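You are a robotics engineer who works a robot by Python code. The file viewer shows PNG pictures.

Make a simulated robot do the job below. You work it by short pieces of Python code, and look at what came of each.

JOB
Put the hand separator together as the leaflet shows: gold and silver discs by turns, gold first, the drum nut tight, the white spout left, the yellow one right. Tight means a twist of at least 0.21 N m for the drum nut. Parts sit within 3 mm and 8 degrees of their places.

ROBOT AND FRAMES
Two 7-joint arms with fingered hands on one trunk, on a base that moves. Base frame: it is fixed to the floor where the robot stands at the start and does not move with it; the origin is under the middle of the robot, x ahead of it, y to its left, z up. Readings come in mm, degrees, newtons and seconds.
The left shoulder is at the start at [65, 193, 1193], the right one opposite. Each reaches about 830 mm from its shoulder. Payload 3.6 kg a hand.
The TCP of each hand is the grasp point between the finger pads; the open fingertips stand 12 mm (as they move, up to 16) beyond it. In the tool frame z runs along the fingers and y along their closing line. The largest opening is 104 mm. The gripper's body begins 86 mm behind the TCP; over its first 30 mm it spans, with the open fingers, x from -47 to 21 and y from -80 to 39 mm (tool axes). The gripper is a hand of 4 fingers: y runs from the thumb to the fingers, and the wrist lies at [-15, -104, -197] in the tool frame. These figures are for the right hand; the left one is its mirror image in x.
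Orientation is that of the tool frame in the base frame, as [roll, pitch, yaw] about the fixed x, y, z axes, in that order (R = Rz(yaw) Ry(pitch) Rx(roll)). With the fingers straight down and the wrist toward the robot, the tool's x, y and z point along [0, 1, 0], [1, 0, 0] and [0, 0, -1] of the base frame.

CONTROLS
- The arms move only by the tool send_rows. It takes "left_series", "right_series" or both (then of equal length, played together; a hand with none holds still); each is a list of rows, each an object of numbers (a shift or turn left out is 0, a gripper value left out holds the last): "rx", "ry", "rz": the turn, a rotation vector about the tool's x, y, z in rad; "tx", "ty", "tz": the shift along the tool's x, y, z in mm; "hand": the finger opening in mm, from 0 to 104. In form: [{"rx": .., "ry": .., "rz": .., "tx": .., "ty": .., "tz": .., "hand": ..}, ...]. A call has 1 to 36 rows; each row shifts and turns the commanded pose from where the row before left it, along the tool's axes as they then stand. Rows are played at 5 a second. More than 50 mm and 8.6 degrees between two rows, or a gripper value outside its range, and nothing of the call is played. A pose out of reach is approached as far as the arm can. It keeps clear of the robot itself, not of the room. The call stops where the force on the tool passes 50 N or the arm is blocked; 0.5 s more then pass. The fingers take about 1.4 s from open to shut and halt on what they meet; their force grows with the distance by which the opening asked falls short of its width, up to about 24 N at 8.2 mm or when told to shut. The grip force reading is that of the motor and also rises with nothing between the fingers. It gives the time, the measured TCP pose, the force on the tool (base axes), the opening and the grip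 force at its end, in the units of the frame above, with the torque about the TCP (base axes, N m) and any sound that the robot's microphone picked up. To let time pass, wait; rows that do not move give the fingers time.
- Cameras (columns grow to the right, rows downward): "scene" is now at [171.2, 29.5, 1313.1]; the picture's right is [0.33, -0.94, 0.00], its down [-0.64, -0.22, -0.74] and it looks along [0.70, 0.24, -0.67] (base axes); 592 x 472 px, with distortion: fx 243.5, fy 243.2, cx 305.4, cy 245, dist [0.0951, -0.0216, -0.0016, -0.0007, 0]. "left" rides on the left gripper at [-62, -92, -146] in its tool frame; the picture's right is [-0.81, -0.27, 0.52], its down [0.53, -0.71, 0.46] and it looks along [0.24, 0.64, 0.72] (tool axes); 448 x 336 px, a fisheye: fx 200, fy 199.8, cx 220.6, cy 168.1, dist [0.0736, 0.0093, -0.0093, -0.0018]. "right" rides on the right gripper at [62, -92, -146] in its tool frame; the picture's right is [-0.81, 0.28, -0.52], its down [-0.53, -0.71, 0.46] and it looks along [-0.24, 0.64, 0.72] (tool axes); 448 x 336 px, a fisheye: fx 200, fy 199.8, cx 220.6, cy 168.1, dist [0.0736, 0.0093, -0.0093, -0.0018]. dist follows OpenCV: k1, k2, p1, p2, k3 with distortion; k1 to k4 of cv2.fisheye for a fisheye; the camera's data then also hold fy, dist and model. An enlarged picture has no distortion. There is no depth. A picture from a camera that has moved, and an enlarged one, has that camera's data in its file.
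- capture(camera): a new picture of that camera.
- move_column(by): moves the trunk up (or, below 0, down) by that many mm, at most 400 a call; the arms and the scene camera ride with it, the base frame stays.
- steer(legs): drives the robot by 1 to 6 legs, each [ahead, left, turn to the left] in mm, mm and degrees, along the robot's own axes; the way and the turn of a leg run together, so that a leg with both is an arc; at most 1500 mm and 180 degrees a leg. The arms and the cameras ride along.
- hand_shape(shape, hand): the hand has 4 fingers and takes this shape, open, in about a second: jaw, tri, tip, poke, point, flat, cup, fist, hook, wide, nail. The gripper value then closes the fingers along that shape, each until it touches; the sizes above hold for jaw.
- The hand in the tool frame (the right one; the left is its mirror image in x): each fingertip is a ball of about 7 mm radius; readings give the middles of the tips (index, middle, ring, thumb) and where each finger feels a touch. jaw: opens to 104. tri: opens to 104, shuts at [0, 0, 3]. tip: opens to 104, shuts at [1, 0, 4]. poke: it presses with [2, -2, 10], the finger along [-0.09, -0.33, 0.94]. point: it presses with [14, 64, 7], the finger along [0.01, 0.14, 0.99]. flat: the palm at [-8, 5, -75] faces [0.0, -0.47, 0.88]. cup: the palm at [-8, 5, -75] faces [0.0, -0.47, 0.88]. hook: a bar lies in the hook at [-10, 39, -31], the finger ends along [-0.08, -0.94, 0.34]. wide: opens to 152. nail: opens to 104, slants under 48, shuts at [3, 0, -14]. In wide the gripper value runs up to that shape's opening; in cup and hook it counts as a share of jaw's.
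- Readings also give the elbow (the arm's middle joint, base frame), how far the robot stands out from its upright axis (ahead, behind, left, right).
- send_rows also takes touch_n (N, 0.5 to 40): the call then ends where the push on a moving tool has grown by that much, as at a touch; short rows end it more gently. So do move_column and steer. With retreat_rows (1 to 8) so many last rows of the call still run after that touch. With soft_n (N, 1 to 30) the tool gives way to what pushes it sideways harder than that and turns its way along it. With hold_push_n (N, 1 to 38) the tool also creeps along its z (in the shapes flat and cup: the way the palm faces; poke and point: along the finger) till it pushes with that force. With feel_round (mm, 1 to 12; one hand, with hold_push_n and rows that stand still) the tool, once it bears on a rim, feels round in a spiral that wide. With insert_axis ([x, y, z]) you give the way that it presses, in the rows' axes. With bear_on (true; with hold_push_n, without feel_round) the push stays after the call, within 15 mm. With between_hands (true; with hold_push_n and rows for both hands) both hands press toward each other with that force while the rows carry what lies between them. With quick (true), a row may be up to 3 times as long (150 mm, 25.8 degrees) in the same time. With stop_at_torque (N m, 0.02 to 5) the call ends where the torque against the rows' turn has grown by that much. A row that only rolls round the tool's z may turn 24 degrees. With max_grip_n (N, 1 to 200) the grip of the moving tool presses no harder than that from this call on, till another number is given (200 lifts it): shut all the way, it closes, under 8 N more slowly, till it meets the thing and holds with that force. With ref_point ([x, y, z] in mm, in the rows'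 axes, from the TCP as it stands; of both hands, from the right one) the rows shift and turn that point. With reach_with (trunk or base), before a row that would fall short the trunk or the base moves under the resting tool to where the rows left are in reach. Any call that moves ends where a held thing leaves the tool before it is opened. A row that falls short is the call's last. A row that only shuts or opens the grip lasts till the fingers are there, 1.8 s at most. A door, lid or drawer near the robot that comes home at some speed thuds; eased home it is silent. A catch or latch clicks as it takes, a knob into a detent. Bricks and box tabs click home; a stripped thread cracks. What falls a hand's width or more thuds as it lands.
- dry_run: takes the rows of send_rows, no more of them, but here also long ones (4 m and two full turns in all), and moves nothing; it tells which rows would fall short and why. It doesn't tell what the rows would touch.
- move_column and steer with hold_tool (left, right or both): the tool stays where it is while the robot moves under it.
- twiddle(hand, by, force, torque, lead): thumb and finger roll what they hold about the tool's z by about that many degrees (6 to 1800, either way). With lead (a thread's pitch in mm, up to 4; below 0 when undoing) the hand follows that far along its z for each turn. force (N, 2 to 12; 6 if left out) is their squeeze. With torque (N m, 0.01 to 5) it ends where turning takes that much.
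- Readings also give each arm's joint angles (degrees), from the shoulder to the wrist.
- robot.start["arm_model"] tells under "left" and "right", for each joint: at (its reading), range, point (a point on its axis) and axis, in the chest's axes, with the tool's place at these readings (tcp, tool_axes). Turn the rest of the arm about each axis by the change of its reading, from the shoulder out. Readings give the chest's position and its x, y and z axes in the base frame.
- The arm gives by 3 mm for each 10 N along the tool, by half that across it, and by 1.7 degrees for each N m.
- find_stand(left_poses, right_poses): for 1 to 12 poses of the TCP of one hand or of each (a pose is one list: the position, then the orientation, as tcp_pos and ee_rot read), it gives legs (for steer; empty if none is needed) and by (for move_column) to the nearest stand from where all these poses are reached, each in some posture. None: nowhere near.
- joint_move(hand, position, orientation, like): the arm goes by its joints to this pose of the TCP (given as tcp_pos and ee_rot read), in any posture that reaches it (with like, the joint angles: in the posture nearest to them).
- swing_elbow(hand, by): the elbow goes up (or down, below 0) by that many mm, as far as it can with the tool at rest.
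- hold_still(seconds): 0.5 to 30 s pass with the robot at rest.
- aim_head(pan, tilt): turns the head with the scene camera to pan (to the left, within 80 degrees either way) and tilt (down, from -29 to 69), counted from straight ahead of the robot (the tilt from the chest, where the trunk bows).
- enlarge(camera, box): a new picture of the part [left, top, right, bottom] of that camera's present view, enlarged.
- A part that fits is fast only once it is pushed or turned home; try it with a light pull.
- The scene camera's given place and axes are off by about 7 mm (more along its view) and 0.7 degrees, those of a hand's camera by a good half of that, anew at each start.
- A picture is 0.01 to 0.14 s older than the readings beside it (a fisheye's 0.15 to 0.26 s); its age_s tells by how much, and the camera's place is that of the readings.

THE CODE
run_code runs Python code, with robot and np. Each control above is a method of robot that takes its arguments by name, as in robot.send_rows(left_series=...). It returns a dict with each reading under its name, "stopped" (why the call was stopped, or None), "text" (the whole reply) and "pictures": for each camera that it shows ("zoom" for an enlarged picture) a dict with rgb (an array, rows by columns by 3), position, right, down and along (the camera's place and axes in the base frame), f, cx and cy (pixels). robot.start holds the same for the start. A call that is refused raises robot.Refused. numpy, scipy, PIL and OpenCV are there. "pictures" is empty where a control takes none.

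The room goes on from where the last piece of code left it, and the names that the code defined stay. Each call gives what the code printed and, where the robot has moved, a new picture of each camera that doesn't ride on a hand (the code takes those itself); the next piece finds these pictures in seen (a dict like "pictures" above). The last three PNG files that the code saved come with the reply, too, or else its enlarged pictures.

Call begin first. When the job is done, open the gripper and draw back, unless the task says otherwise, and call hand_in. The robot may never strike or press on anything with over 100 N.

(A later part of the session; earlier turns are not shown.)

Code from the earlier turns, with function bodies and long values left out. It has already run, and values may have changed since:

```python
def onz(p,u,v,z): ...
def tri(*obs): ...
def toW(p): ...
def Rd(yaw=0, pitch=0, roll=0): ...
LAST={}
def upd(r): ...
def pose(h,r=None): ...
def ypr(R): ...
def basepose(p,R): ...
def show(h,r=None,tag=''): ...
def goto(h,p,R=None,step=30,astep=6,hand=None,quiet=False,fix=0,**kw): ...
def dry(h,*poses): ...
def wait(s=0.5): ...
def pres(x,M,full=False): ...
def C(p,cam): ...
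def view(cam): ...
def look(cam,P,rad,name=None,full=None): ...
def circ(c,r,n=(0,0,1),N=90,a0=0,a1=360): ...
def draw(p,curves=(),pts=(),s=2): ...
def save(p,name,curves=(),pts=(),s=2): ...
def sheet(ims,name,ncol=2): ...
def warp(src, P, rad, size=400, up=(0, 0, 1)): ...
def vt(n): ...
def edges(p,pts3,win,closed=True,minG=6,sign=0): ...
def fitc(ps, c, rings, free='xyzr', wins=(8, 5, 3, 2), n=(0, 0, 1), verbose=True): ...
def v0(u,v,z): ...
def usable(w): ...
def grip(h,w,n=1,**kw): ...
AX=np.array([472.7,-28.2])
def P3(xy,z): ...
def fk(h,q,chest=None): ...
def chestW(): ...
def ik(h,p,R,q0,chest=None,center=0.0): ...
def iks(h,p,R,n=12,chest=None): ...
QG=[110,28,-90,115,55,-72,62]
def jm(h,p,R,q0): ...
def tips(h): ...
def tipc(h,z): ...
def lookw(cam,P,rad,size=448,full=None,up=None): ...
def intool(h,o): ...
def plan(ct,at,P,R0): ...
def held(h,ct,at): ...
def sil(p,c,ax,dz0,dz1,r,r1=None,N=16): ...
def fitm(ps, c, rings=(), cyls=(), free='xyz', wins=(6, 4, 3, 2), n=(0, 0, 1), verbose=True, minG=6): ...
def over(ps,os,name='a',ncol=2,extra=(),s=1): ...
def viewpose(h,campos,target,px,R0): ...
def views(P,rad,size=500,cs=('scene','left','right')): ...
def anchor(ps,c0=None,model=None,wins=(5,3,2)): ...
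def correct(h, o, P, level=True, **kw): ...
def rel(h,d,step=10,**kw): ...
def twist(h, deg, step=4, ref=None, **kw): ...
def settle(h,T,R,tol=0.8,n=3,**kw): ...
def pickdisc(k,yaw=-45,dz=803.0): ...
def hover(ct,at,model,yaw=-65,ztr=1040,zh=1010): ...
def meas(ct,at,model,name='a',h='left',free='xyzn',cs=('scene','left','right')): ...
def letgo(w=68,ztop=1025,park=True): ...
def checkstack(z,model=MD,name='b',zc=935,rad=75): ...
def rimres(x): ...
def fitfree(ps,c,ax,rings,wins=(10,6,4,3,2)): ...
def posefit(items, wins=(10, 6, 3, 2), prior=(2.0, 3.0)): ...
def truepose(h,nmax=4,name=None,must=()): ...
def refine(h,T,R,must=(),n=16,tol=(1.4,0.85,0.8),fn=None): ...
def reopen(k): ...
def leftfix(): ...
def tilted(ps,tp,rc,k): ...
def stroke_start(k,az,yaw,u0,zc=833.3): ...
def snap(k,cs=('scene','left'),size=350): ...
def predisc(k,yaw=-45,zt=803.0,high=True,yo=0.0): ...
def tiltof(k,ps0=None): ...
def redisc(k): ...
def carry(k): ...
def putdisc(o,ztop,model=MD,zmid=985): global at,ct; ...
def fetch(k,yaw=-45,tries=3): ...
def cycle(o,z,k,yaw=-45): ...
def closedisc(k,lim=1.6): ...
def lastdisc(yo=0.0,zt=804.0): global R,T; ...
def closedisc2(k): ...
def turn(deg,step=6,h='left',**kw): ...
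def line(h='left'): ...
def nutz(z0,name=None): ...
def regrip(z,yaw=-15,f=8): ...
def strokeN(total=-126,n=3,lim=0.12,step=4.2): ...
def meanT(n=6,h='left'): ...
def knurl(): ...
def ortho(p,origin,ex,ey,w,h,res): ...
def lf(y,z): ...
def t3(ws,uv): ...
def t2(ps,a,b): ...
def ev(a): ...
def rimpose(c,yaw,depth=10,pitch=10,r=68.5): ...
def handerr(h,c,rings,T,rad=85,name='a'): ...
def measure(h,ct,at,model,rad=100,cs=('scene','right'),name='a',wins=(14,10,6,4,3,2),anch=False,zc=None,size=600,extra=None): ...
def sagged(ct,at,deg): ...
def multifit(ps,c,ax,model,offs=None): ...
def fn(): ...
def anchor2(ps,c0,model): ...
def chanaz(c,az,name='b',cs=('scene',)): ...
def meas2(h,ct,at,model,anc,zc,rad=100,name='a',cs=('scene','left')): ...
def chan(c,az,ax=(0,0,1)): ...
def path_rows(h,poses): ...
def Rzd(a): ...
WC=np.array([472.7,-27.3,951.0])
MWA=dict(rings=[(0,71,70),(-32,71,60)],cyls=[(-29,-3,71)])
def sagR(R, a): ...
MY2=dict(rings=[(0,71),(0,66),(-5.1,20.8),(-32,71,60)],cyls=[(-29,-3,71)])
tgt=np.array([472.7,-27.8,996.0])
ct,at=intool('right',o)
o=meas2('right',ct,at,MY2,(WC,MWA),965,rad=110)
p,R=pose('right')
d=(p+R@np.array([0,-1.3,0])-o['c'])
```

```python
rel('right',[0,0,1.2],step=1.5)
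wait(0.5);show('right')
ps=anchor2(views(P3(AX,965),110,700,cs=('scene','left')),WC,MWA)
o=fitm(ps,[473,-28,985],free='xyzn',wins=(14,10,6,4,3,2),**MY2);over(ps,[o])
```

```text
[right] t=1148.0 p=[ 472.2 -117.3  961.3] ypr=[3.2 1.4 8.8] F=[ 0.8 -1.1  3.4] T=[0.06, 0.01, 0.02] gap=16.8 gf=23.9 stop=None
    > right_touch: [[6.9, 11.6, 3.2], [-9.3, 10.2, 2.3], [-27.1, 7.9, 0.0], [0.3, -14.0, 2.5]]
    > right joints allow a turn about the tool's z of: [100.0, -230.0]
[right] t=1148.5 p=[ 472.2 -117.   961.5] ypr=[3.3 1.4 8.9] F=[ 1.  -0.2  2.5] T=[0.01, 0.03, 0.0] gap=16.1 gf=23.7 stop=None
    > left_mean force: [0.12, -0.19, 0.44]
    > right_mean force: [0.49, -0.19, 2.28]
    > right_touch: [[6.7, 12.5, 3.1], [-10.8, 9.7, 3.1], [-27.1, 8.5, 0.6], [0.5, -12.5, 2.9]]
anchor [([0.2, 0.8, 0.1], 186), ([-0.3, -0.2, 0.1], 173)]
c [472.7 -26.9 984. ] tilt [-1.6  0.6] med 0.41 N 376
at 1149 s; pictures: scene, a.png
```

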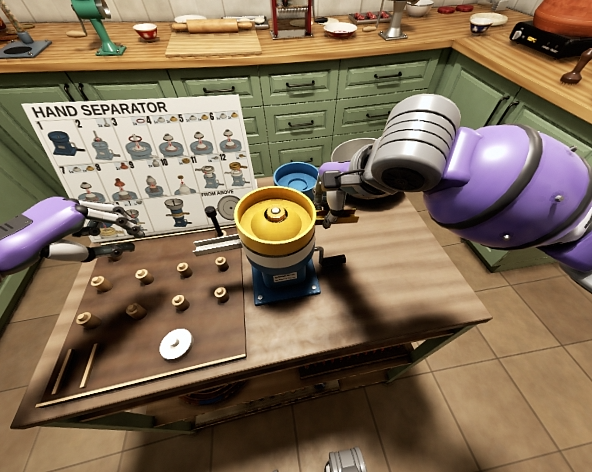

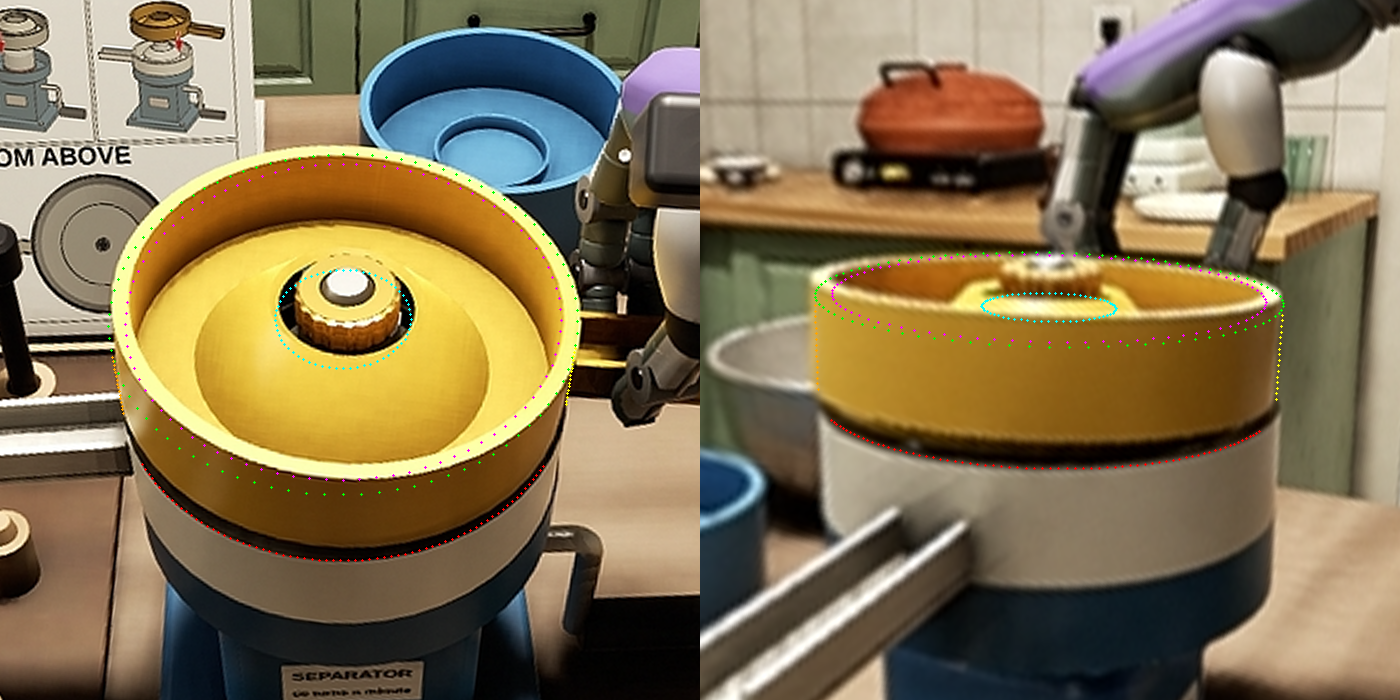

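```python
def fit_best(ps,c,model,tilts=((0,0),(0,-3),(0,3),(3,0),(-3,0)),dzs=(0,3),wins=(6,4,3,2)):
    best=None
    for t in tilts:
        for dz in dzs:
            n=np.array([np.radians(t[0]),np.radians(t[1]),1.]);n/=np.linalg.norm(n)
            oo=fitm(ps,np.array(c,float)+[0,0,dz],n=n,free='xyzn',wins=wins,verbose=False,**model)
            if best is None or oo['N']/(0.3+oo['med'])>best['N']/(0.3+best['med']): best=oo
    print('c',best['c'],'tilt',np.degrees(best['ax'][:2]),'med %.2f N %d'%(best['med'],best['N']));return best
o=fit_best(ps,[473,-28,984],MY2)
rel('right',[0,0,1.6],step=2)
wait(0.5);show('right')
ps=anchor2(views(P3(AX,965),110,700,cs=('scene','left')),WC,MWA)
o=fit_best(ps,[473,-28,983.5],MY2);over(ps,[o])
```

```text
c [474.9 -28.4 987. ] tilt [-1.1 -2.8] med 0.30 N 620
[right] t=1149.0 p=[ 470.6 -116.8  961.1] ypr=[3.3 1.3 8.8] F=[ 0.3  0.1 -0.1] T=[0.0, 0.02, 0.01] gap=16.3 gf=23.7 stop=None
    > right_touch: [[7.4, 12.7, 2.5], [-11.2, 10.0, 3.3], [-27.1, 7.4, -1.5], [0.2, -12.4, 3.2]]
    > right joints allow a turn about the tool's z of: [100.0, -230.0]
[right] t=1149.5 p=[ 470.7 -116.8  961.1] ypr=[3.3 1.3 8.6] F=[ 0.2  0.4 -0.2] T=[-0.05, 0.01, -0.01] gap=16.6 gf=24.0 stop=None
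    > left_mean force: [0.2, -0.05, 0.25]
    > right_mean force: [-0.08, 0.28, 0.41]
    > right_touch: [[7.3, 11.6, 3.6], [-10.6, 10.5, 2.9], [-27.3, 7.6, 0.4], [0.1, -12.8, 2.7]]
anchor [([0.1, 0.7, 0.1], 187), ([-0.4, -0.2, 0.1], 174)]
c [474.1 -27.5 984.4] tilt [-0.7 -1.1] med 0.29 N 626
at 1150 s; pictures: scene, a.png
```

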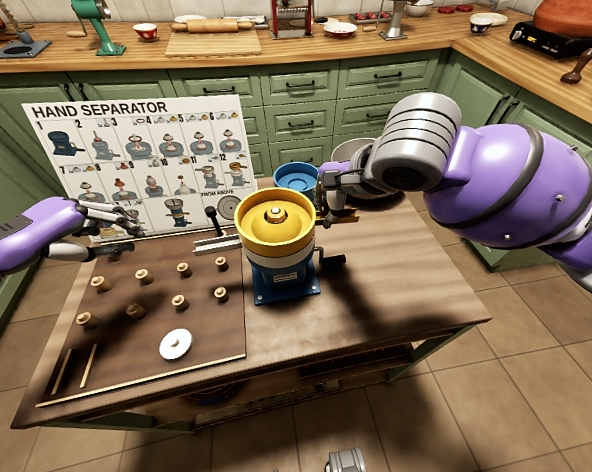

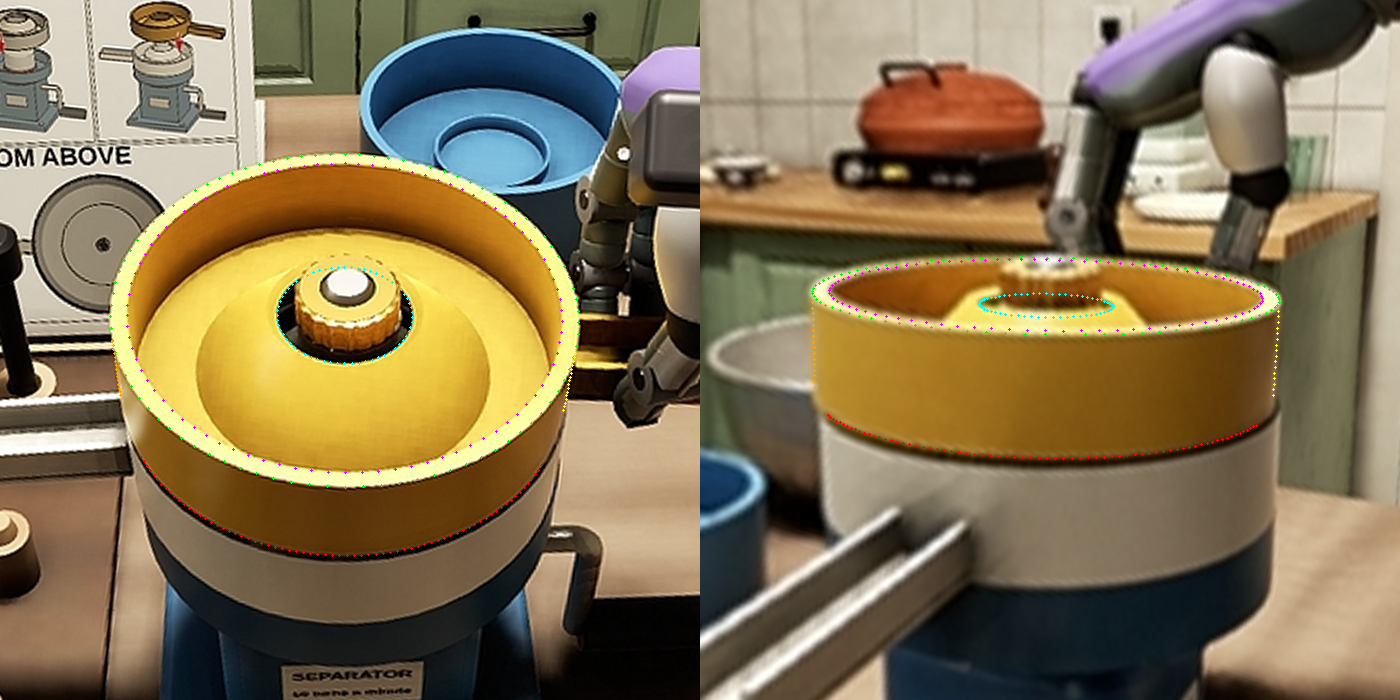

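```python
grip('right',0,n=3,max_grip_n=6)
ps=anchor2(views(P3(AX,965),110,700,cs=('scene','left')),WC,MWA)
o=fit_best(ps,[473,-28,983.5],MY2,dzs=(0,))
grip('right',30,n=2);grip('right',44,n=2);show('right')
ps=anchor2(views(P3(AX,965),110,700,cs=('scene','left')),WC,MWA)
o=fit_best(ps,[473,-28,983.5],MY2,dzs=(0,));over(ps,[o])
```

```text
anchor [([-0.1, 0.7, -0.1], 184), ([-0.5, -0.2, -0.1], 171)]
c [471.8 -27.3 984.5] tilt [-0.4 -0.9] med 0.25 N 622
[right] t=1153.5 p=[ 470.7 -116.8  961.1] ypr=[3.3 1.3 8.7] F=[ 0.  -0.6 -0.5] T=[0.0, 0.01, 0.0] gap=42.0 gf=0.2 stop=None
    > left_mean force: [-0.18, -0.14, 0.03]
    > right_mean force: [-0.07, 0.14, 0.09]
    > right joints allow a turn about the tool's z of: [100.0, -230.0]
anchor [([-0.0, 0.7, -0.1], 144), ([-0.5, -0.2, -0.3], 172)]
c [471.8 -26.7 983.4] tilt [-0.2  0.4] med 0.27 N 632
at 1154 s; pictures: scene, a.png
```

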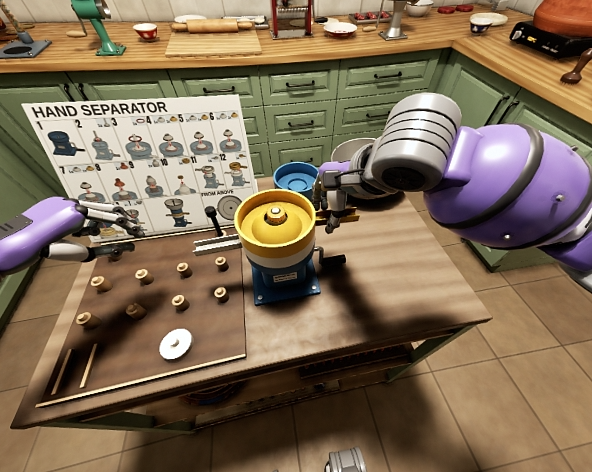

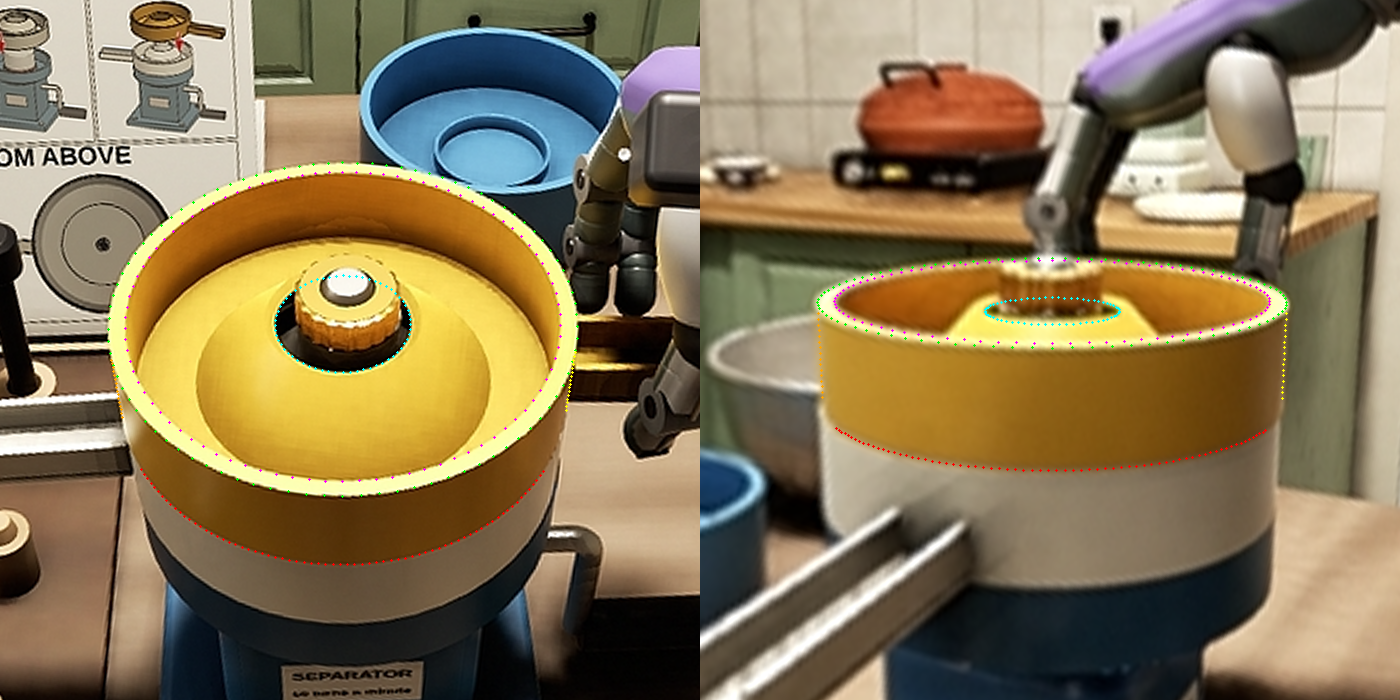

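```python
rel('right',[0,-4,45],step=9)
goto('right',[470,-270,1030],Rd(40,0,0))
ps=anchor2(views(P3(AX,965),175,800,cs=('scene','left','right')),WC,MWA)
o=fit_best(ps,[472,-27,983.4],MY2,dzs=(0,),tilts=((0,0),));YC=o['c'].copy()
over(ps,[o],ncol=2,extra=chan(YC,-91.1)+chan(WC,89.4))
```

```text
[right] t=1155.1 p=[ 469.8 -119.9 1006.8] ypr=[3.3 1.3 8.7] F=[-0.2 -0.6 -0.4] T=[0.0, 0.0, -0.01] gap=42.0 gf=0.1 stop=None
    > right joints allow a turn about the tool's z of: [100.0, -230.0]
[right] t=1157.0 p=[ 469.1 -271.5 1029.2] ypr=[40.3  0.1  0.2] F=[ 0.2 -0.4 -0.4] T=[0.04, -0.02, 0.01] gap=42.0 gf=0.0 stop=None
    > right joints allow a turn about the tool's z of: [170.0, -170.0]
anchor [([-0.3, 1.0, -0.4], 182), ([-0.4, -0.1, -0.3], 175), ([-0.8, 0.7, 0.4], 61)]
c [472.5 -26.9 983.4] tilt [-0.4  0.6] med 0.47 N 816
at 1157 s; pictures: scene, a.png
```

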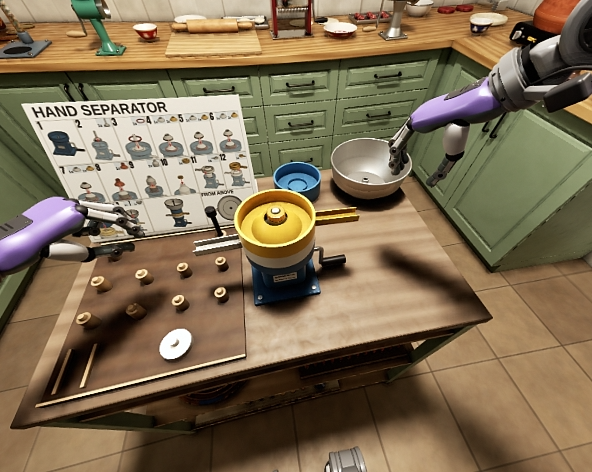

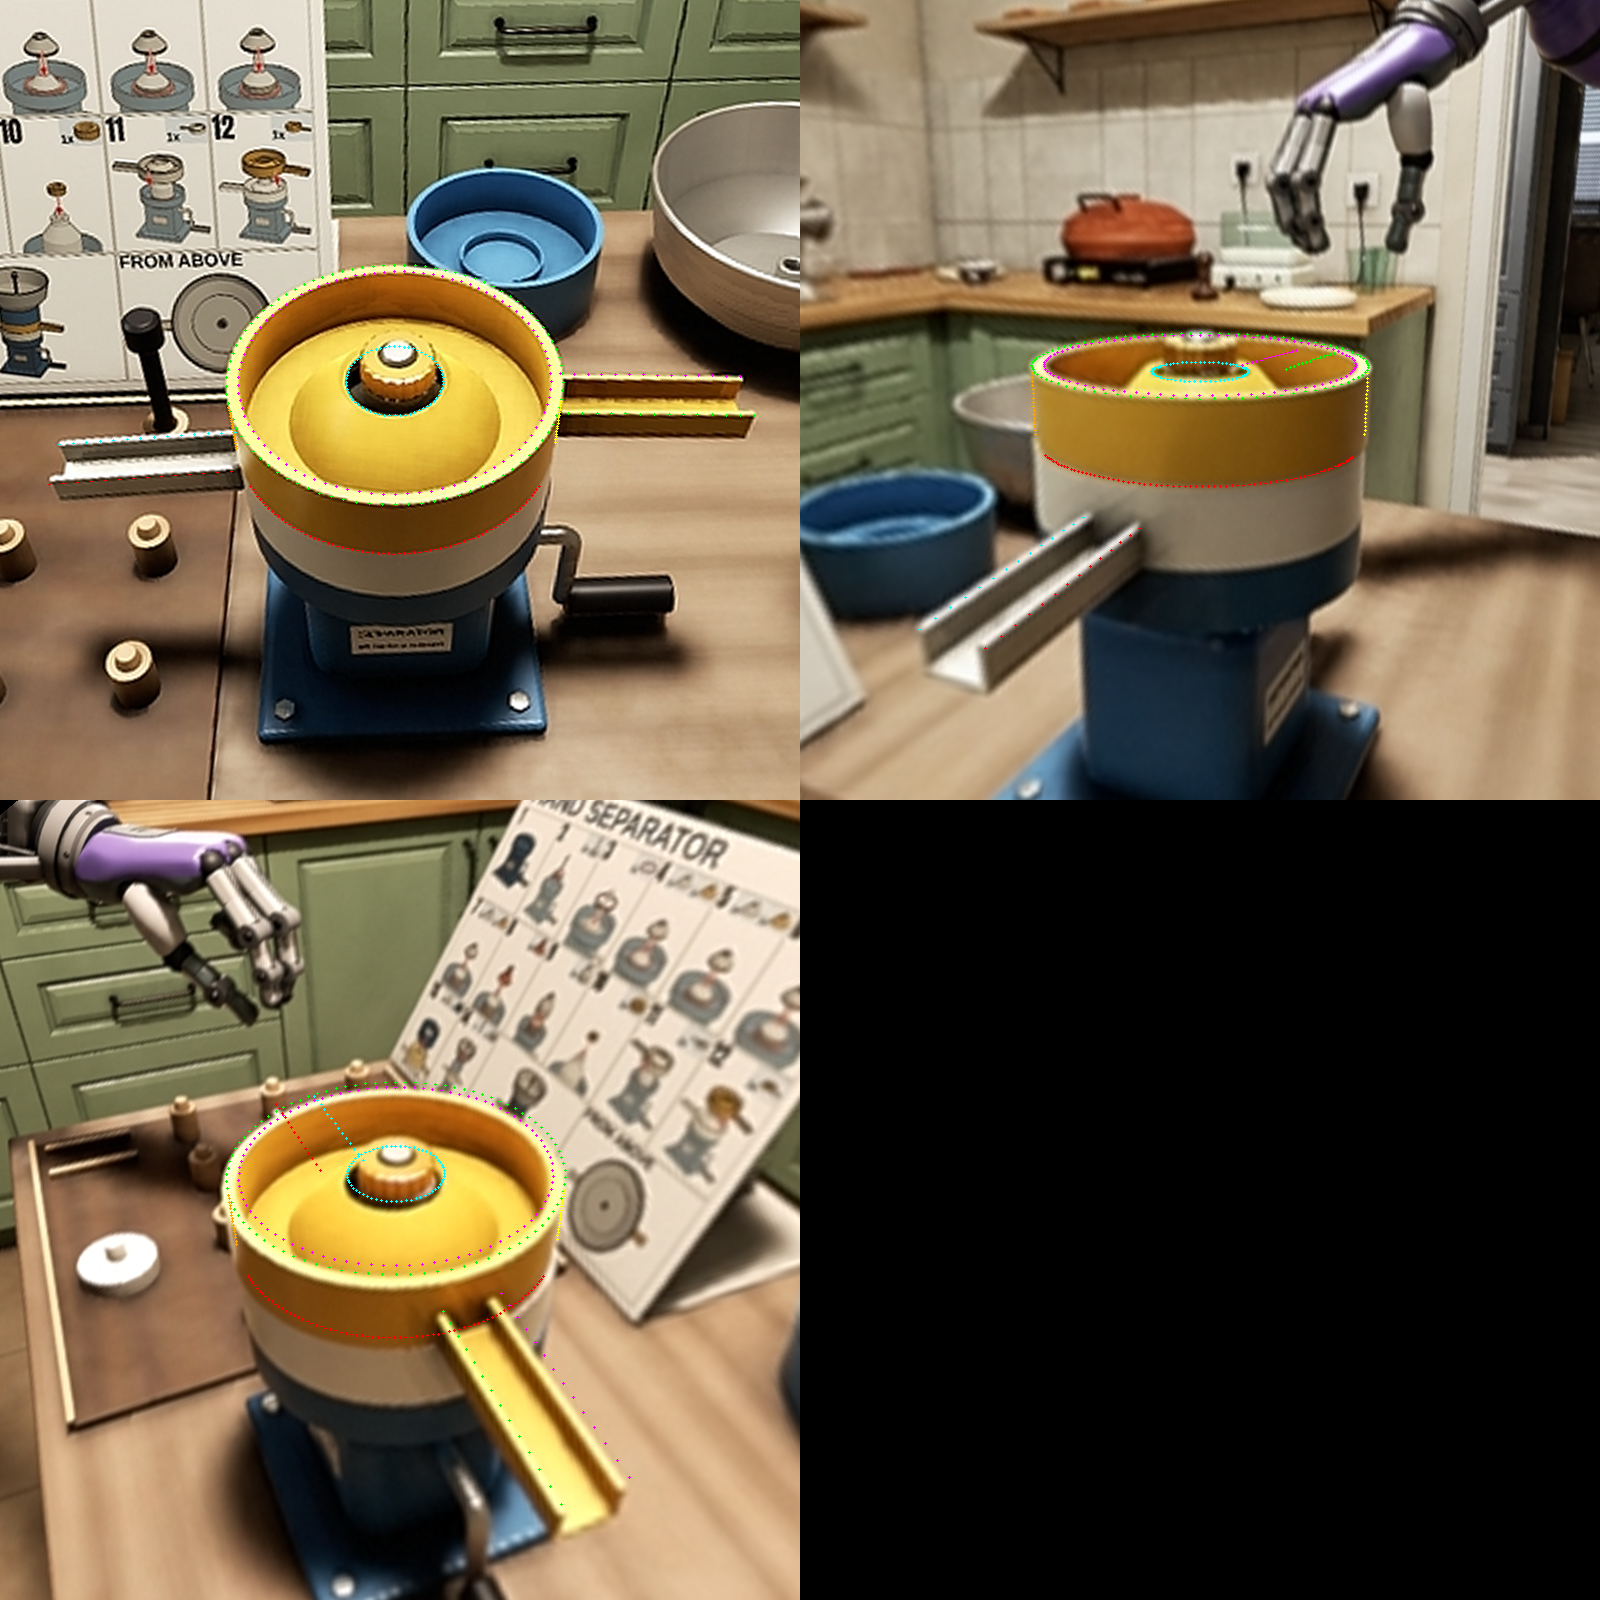

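```python
print(LAST['stands out'],LAST['robot x, y, heading'],LAST['trunk travel left (down, up)'],toW(LAST['chest position']),LAST['chest axes'])
upd(robot.aim_head(pan=-15,tilt=69))
p=view('scene');save(p,'s',s=2)
ps=[lookw('left',[150,0,500],600,700),lookw('right',[150,-100,500],600,700)]
sheet([draw(q,s=1) for q in ps],'a')
```

```text
[539.0, 260.0, 565.0, 559.0] [244.5, 308.5, 8.7] [-427.0, 109.0] [  47.3    0.3 1203.7] [[0.8898, 0.1381, -0.435], [-0.1533, 0.9882, 0.0], [0.4298, 0.0667, 0.9005]]
at 1158 s; pictures: scene, s.png, a.png
```

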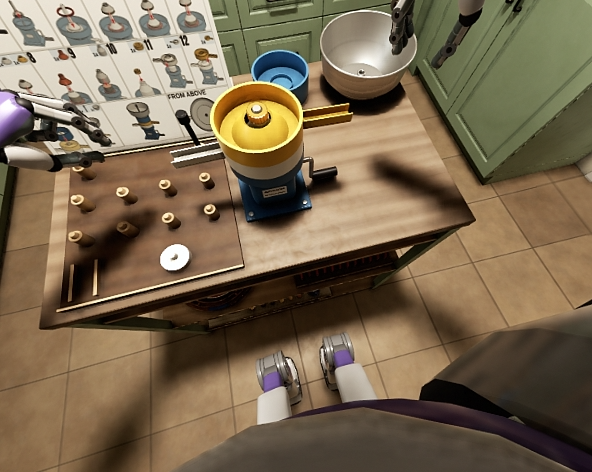

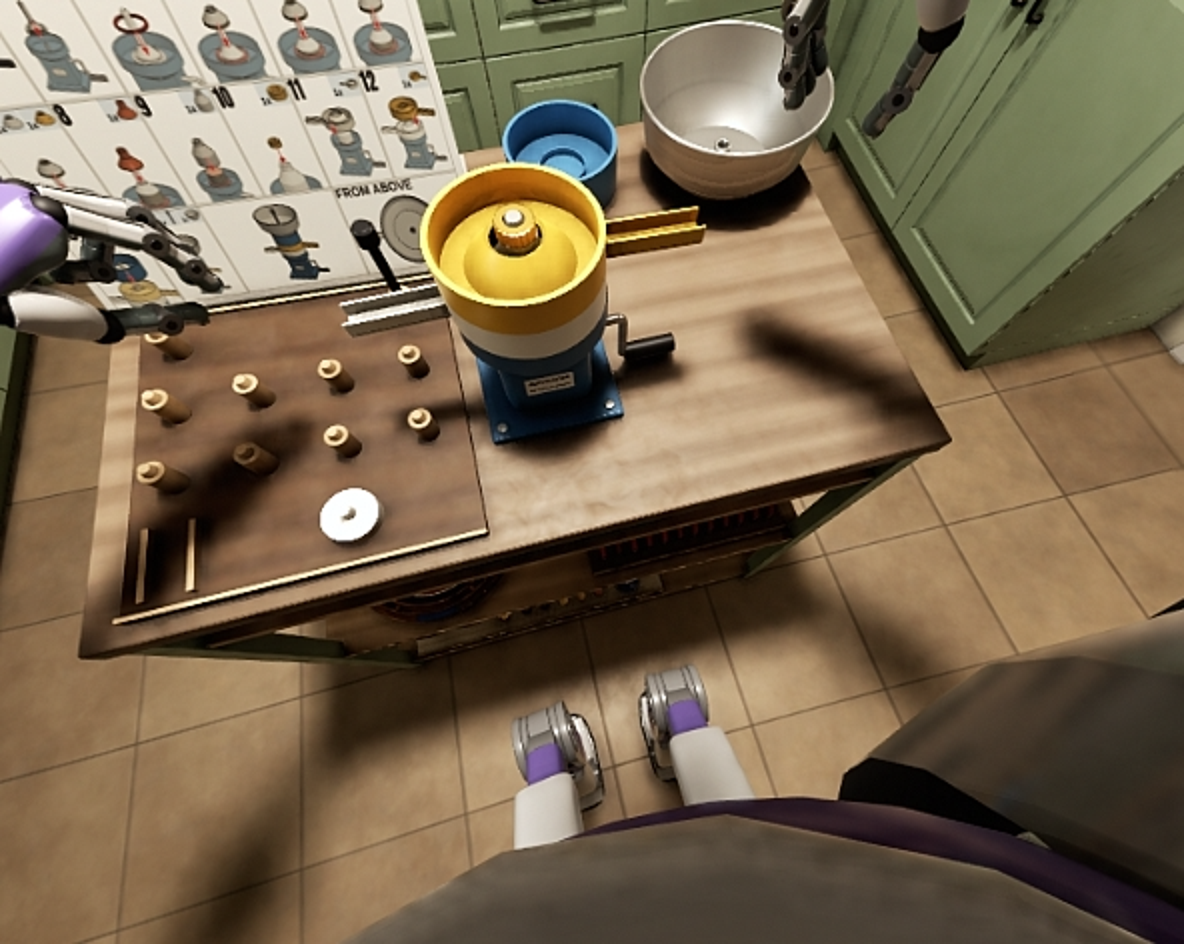

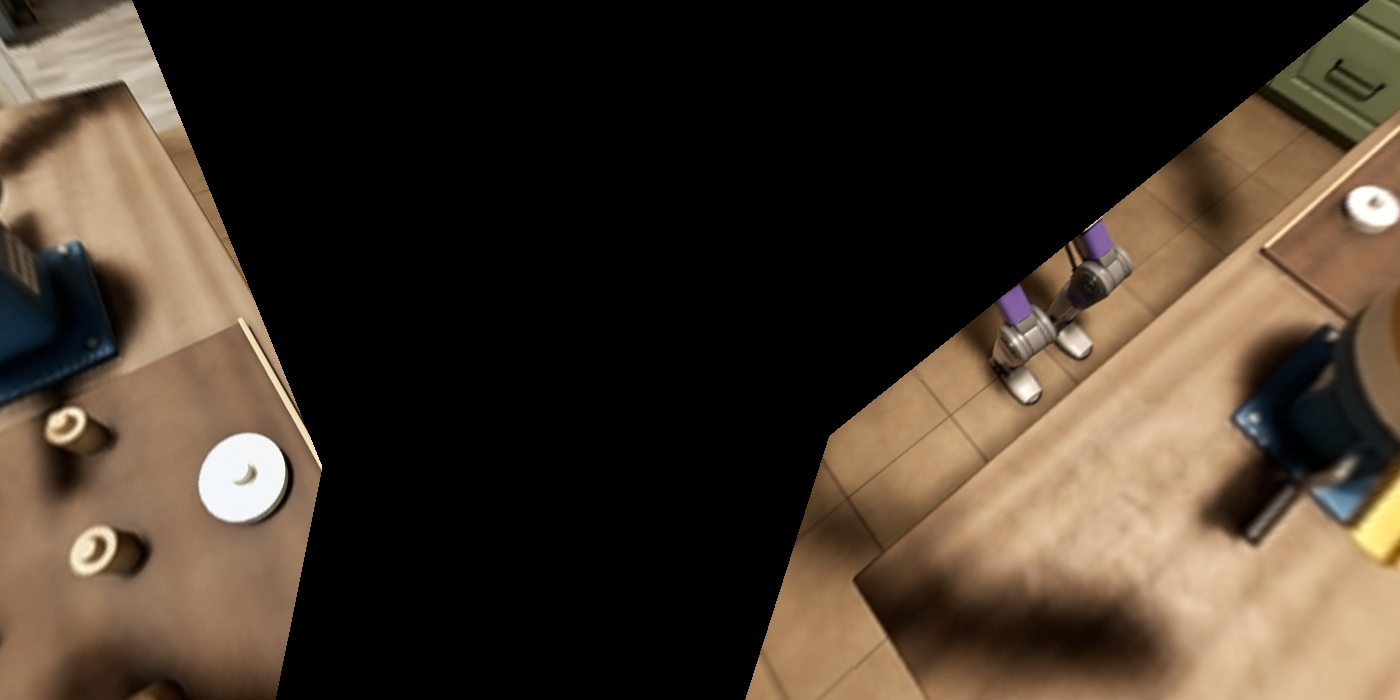

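```python
print('knee',tri((p,680/2,682/2),(ps[1],1030-700,335)))
for z in (400,450,500): print(z,onz(p,680/2,665/2,z))
print('leg foot',onz(p,748/2,578/2,0),onz(p,415/2,665/2,0))
for z in (100,200,300): print('shelf',z,onz(p,600/2,620/2,z))
print('edge',onz(p,950/2,440/2,780),onz(p,80/2,655/2,780))
```

```text
knee (array([ 107.7, -108. ,  503.3]), array([0.7, 0.7]))
400 [ 127.8 -130.2  400. ]
450 [ 128.3 -123.3  450. ]
500 [ 128.8 -116.3  500. ]
leg foot [ 277.5 -424.1    0. ] [300.  428.7   0. ]
shelf 100 [266.3 -24.1 100. ]
shelf 200 [255.2 -22.8 200. ]
shelf 300 [244.2 -21.5 300. ]
edge [ 276.9 -434.1  780. ] [293.4 436.5 780. ]
at 1158 s; pictures: none, as the robot has not moved
```

```python
upd(robot.aim_head(pan=-12,tilt=45))
ch=chestW()
for dx,dy in ((80,-60),(80,-120),(90,-170)):
    c2=(ch[0]+np.array([dx,dy,0]),ch[1])
    print('stand',dx,dy)
    for name,P,yaws in (('cham',[763,-122,815],(0,20,45)),('chamup',[763,-122,900],(20,)),('bowl',[743,-335,812],(0,20,45)),('sep1',P3(AX,1012),(20,45,70)),('sep2',P3(AX,1090),(20,45,70))):
        for y in yaws:
            q,e,mg,el=ik('right',np.array(P,float),Rd(y),QG,chest=c2,center=1);print('  ',name,y,np.round(q),round(e,1),round(mg),np.round(el))
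```

```text
stand 80 -60
   cham 0 [ 94.  15. -85.  56.  42. -53.  56.] 0.0 38 [ 433. -305. 1081.]
   cham 20 [ 93.  18. -83.  54.  57. -43.  25.] 0.0 41 [ 430. -318. 1082.]
   cham 45 [ 95.  14. -82.  39.  93. -42. -29.] 0.0 37 [ 437. -300. 1089.]
   chamup 20 [101.  22. -81.  64.  60. -53.  28.] 0.0 45 [ 437. -342. 1121.]
   bowl 0 [ 85.  41. -72.  66.  51. -46.  33.] 0.0 64 [ 370. -435. 1075.]
   bowl 20 [ 87.  41. -72.  58.  76. -41.  -6.] 0.0 56 [ 374. -434. 1080.]
   bowl 45 [ 91.  33. -72.  35. 106. -52. -59.] 0.0 33 [ 402. -397. 1088.]
   sep1 20 [123.  26. -93. 133.  57. -85.  90.] 0.0 11 [ 438. -361. 1228.]
   sep1 45 [116.  34. -87. 132.  61. -71.  58.] 0.0 12 [ 421. -402. 1196.]
   sep1 70 [115.  37. -86. 125.  79. -58.  21.] 0.0 19 [ 412. -418. 1191.]
   sep2 20 [134.  26. -87. 130.  73. -85.  86.] 0.0 14 [ 423. -364. 1287.]
   sep2 45 [125.  33. -80. 129.  76. -75.  55.] 0.0 15 [ 418. -399. 1244.]
   sep2 70 [121.  36. -78. 122.  91. -65.  20.] 0.0 22 [ 413. -412. 1228.]
stand 80 -120
   cham 0 [ 95.   5. -88.  48.  43. -53.  58.] 0.0 28 [ 439. -311. 1086.]
   cham 20 [ 95.   9. -86.  47.  57. -43.  30.] 0.0 32 [ 439. -330. 1086.]
   cham 45 [ 96.   5. -85.  32.  93. -41. -26.] 0.0 28 [ 442. -310. 1092.]
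   chamup 20 [103.  13. -85.  59.  59. -53.  33.] 0.0 36 [ 448. -356. 1127.]
   bowl 0 [ 87.  36. -75.  69.  45. -49.  43.] 0.0 59 [ 384. -474. 1072.]
   bowl 20 [ 87.  37. -73.  63.  66. -42.   7.] 0.0 60 [ 383. -477. 1074.]
   bowl 45 [ 90.  32. -72.  46.  98. -48. -45.] 0.0 44 [ 401. -453. 1081.]
   sep1 20 [128.  13. -97. 125.  60. -82.  96.] 0.0 19 [ 450. -355. 1256.]
   sep1 45 [117.  22. -89. 125.  60. -72.  63.] 0.0 19 [ 446. -400. 1204.]
   sep1 70 [114.  26. -86. 119.  74. -60.  27.] 0.0 25 [ 440. -420. 1189.]
   sep2 20 [137.  15. -90. 122.  73. -83.  91.] 0.0 22 [ 434. -362. 1306.]
   sep2 45 [127.  21. -82. 122.  74. -74.  60.] 0.0 22 [ 440. -399. 1258.]
   sep2 70 [122.  25. -79. 116.  86. -66.  25.] 0.0 28 [ 439. -415. 1232.]
stand 90 -170
   cham 0 [ 96.  -2. -89.  42.  42. -54.  61.] 0.0 21 [ 447. -320. 1088.]
   cham 20 [ 96.   2. -88.  44.  55. -44.  35.] 0.0 25 [ 449. -343. 1088.]
   cham 45 [ 96.  -1. -87.  30.  89. -39. -20.] 0.0 22 [ 450. -328. 1093.]
   chamup 20 [103.   7. -87.  56.  57. -53.  38.] 0.0 30 [ 462. -371. 1130.]
   bowl 0 [ 88.  33. -78.  73.  40. -53.  51.] 0.0 56 [ 404. -508. 1071.]
   bowl 20 [ 87.  34. -74.  69.  57. -44.  18.] 0.0 57 [ 399. -515. 1070.]
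   bowl 45 [ 89.  32. -74.  55.  89. -45. -32.] 0.0 53 [ 410. -501. 1076.]
   sep1 20 [129.   3. -97. 117.  62. -82.  99.] 0.0 26 [ 461. -350. 1264.]
   sep1 45 [120.  12. -91. 119.  59. -72.  68.] 0.0 25 [ 466. -396. 1215.]
   sep1 70 [115.  16. -86. 114.  71. -61.  33.] 0.0 30 [ 464. -420. 1191.]
   sep2 20 [138.   5. -90. 115.  74. -83.  93.] 0.0 28 [ 446. -359. 1313.]
   sep2 45 [129.  12. -84. 116.  73. -74.  64.] 0.0 28 [ 458. -398. 1270.]
   sep2 70 [123.  15. -80. 112.  83. -66.  30.] 0.0 32 [ 461. -417. 1240.]
at 1159 s; pictures: scene
```

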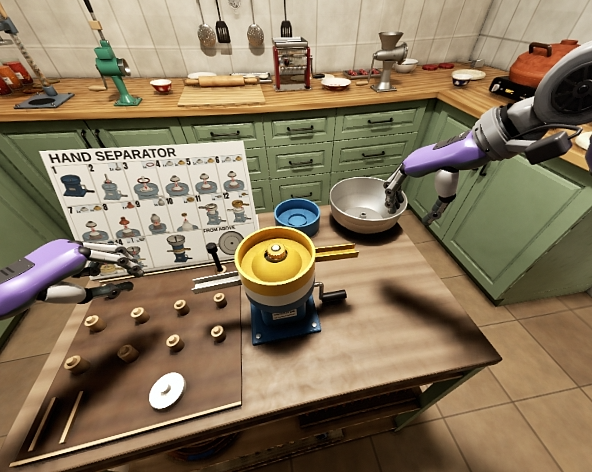

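```python
p,R=pose('left');goto('left',p+[-80,120,30],R)
r=upd(robot.steer(legs=[[80,-120,0]],touch_n=5));print(r['text'][:400]);show('left');show('right')
print(LAST['robot x, y, heading'],toW(list(LAST['robot x, y, heading'][:2])+[0]))
upd(robot.aim_head(pan=0,tilt=48))
wait(0.5)
ps=views(P3(AX,950),140,700,cs=('scene','left','right'))
cv=[circ(P3(AX,919.5),71),circ(WC,71),circ(YC,71),circ(YC,66)]+chan(YC,-91.1)+chan(WC,89.4)
sheet([draw(q,cv,s=1) for q in ps],'a',3)
```

```text
[left] t=1162.7 p=[403.8 335.9 998.3] ypr=[-37.4  34.2  -7.7] F=[ 0.2 -0.  -0.1] T=[-0.01, 0.02, 0.0] gap=10.0 gf=0.0 stop=None
    > left joints allow a turn about the tool's z of: [160.0, -30.0]
clock: 1166.3
left_tcp_pos: [625.1, 664.8, 997.4]
left_ee_rot: [145.6, 6.4, 56.9]
left_contact_force: [-0.1, -0.3, 0.4]
left_ft_torque: [0.0, 0.0, 0.01]
left_finger_gap: 10.0
left_gripper_force: 0.0
left_shape: tri
left_fingertips: [[-8.5, 11.9, 3.8], [7.6, 12.3, 4.0], [24.7, -6.2, -55.1], [0.1, -13.1, 2.2]]
left_joint angles: [-9.4, 55.7, 41.4, 114.8, 120.4, -52.7, -51.4]
left_elbow: [196.4, 729.
[left] t=1166.3 p=[430.5 294.6 997.4] ypr=[-37.4  34.2  -7.7] F=[-0.1 -0.3  0.4] T=[0.0, 0.0, 0.01] gap=10.0 gf=0.0 stop=stopped in leg 1: the robot was blocked (the scanner: something stands in the base's way); the commanded pose is now the measured one
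    > stops so far: 1
    > stopped in leg 1: the robot was blocked (the scanner: something stands in the base's way); the commanded pose is now the measured one
[right] t=1166.3 p=[ 496.7 -309.1 1029.5] ypr=[40.2 -0.   0.1] F=[ 0.1 -0.8 -1.2] T=[-0.02, 0.02, -0.04] gap=42.0 gf=0.1 stop=stopped in leg 1: the robot was blocked (the scanner: something stands in the base's way); the commanded pose is now the measured one
    > stops so far: 1
    > stopped in leg 1: the robot was blocked (the scanner: something stands in the base's way); the commanded pose is now the measured one
[275.6, 277.7, 9.1] [ 26.5 -35.2   0. ]
at 1168 s; pictures: scene
```

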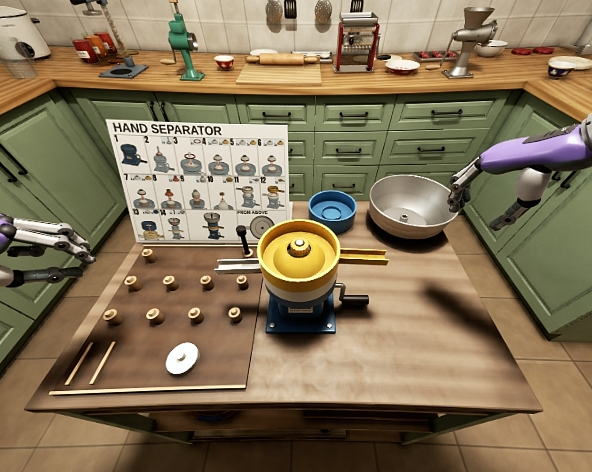

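```python
print(r['text'][-700:])
ps=views(P3(AX,950),140,600,cs=('scene','left','right'))
cv=[circ(P3(AX,919.5),71),circ(WC,71),circ(YC,71),circ(YC,66)]+chan(YC,-91.1)+chan(WC,89.4)
sheet([draw(q,cv,s=1) for q in ps],'b',3)
def bp(p,R): a,b=basepose(np.array(p,float),R);return a+b
print(robot.find_stand(right_poses=[bp([763,-122,812],Rd(10))]))
print(robot.find_stand(right_poses=[bp([743,-335,812],Rd(10))]))
print(dry('right',([743,-335,950],Rd(10)),([743,-335,812],Rd(10))))
print(dry('right',([763,-122,950],Rd(10)),([763,-122,812],Rd(10))))
```

```text
right_finger_gap: 42.0
right_gripper_force: 0.1
right_shape: jaw
right_fingertips: [[5.9, 29.0, 3.7], [-11.4, 29.0, 4.4], [-27.9, 28.4, 0.0], [0.3, -30.9, 4.1]]
right_joint angles: [70.2, 72.0, -30.2, 115.1, 87.7, -72.5, -4.7]
right_elbow: [510.9, -181.1, 1132.2]
trunk travel left (down, up): [-427.0, 109.0]
robot x, y, heading: [275.6, 277.7, 9.1]
stands out: [539.0, 260.0, 568.0, 559.0]
chest position: [323.2, 280.6, 1204.5]
chest axes: [[0.8898, 0.1381, -0.435], [-0.1533, 0.9882, 0.0], [0.4299, 0.0667, 0.9004]]
head pan, tilt: [-12.1, 45.1]
stops so far: 1
stopped in leg 1: the robot was blocked (the scanner: something stands in the base's way); the commanded pose is now the measured one
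{'stopped': None, 'text': 'legs: []\nby: -300.0', 'legs': [], 'by': -300.0, 'pictures': {}}
{'stopped': None, 'text': 'legs: []\nby: -300.0', 'legs': [], 'by': -300.0, 'pictures': {}}
every row is in reach
right fingertips at the last pose, as now bent (base frame): [[1055.0, 103.0, 809.0], [1061.0, 87.0, 809.0], [1066.0, 71.0, 813.0], [1001.0, 79.0, 810.0]]
right hand would fall short: row 3 (row 3: the arm is stretched; short by 9.0 mm and 0.0 degrees; the last pose is in reach with the trunk moved by -150.0 mm; with reach_with the robot looks for a place from which the rows are in reach)
right fingertips at the last pose, as now bent (base frame): [[1043.0, 317.0, 809.0], [1048.0, 301.0, 809.0], [1054.0, 285.0, 813.0], [989.0, 292.0, 810.0]]
at 1168 s; pictures: scene, b.png
```

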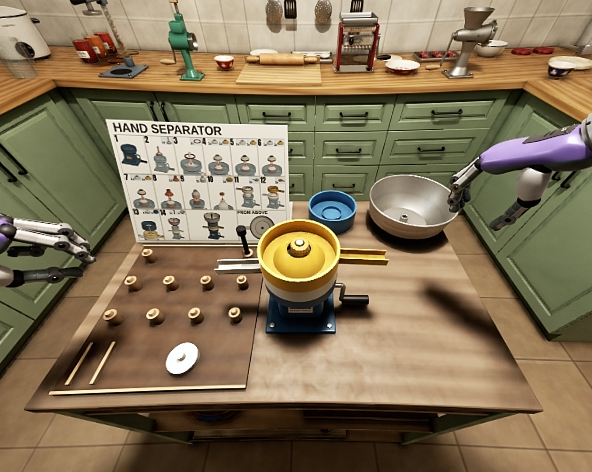

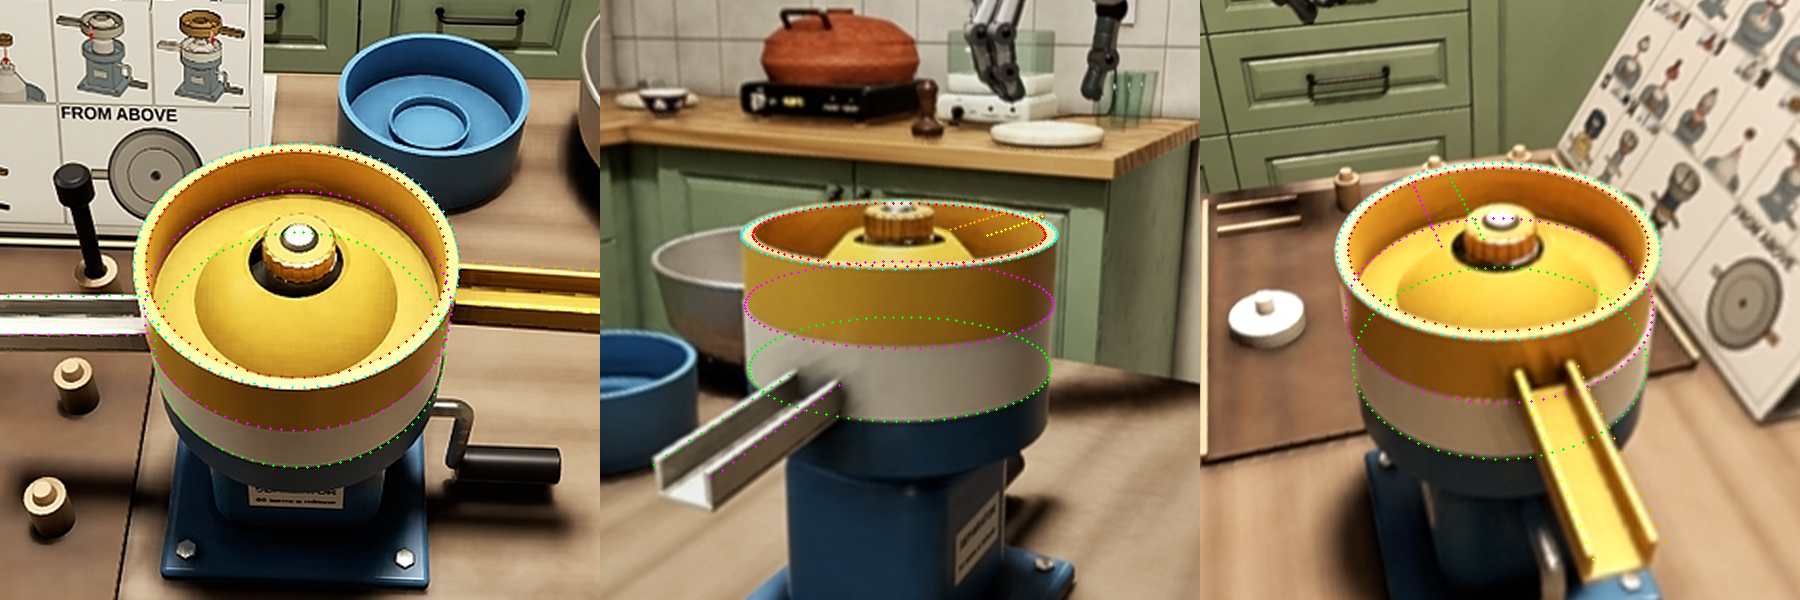

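```python
CH=np.array([763,-122,840.]);BO=np.array([743,-335,876.])
T_,R_=viewpose('right',np.array([600,-230,1060.]),[755,-140,810],(110,150),Rd(-10,10,0));print(T_,ypr(R_))
T2_,R2_=viewpose('right',np.array([600,-260,1080.]),[743,-335,810],(110,150),Rd(-10,10,0));print(T2_,ypr(R2_))
for a in ((T_,R_),(T2_,R2_)): print(dry('right',a)[:200]);print(ik('right',a[0],a[1],LAST['right_joint angles'],center=1))
upd(robot.aim_head(pan=-15,tilt=35))
ps=[lookw('scene',CH-[0,0,25],85,700),lookw('scene',BO-[0,0,45],130,700)]
sheet([draw(q,s=1) for q in ps],'a')
```

```text
[ 691.8 -288.2  912.4] [-4.3  1.5  4.2]
[ 652.2 -399.   972.4] [-21.    3.4 -21.4]
every row is in reach
right fingertips at the last pose, as now bent (base frame): [[1001.0, 136.0, 910.0], [1002.0, 119.0, 909.0], [1003.0, 101.0, 912.0], [942.0, 125.0, 909.0]]
(array([ 93.4,  45. , -70.5,  78.3,  52.3, -57. ,  43. ]), np.float64(1.8591386065414096e-13), np.float64(57.9655177698063), array([ 318.5, -432.7, 1113.4]))
every row is in reach
right fingertips at the last pose, as now bent (base frame): [[979.0, 9.0, 969.0], [976.0, -6.0, 975.0], [972.0, -20.0, 985.0], [920.0, 17.0, 969.0]]
(array([ 98.2,  48.1, -70.7,  85.6,  33.6, -86.8,  48.7]), np.float64(2.955355799968499e-13), np.float64(28.15988686980353), array([ 313.8, -445.6, 1135.9]))
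at 1169 s; pictures: scene, a.png
```

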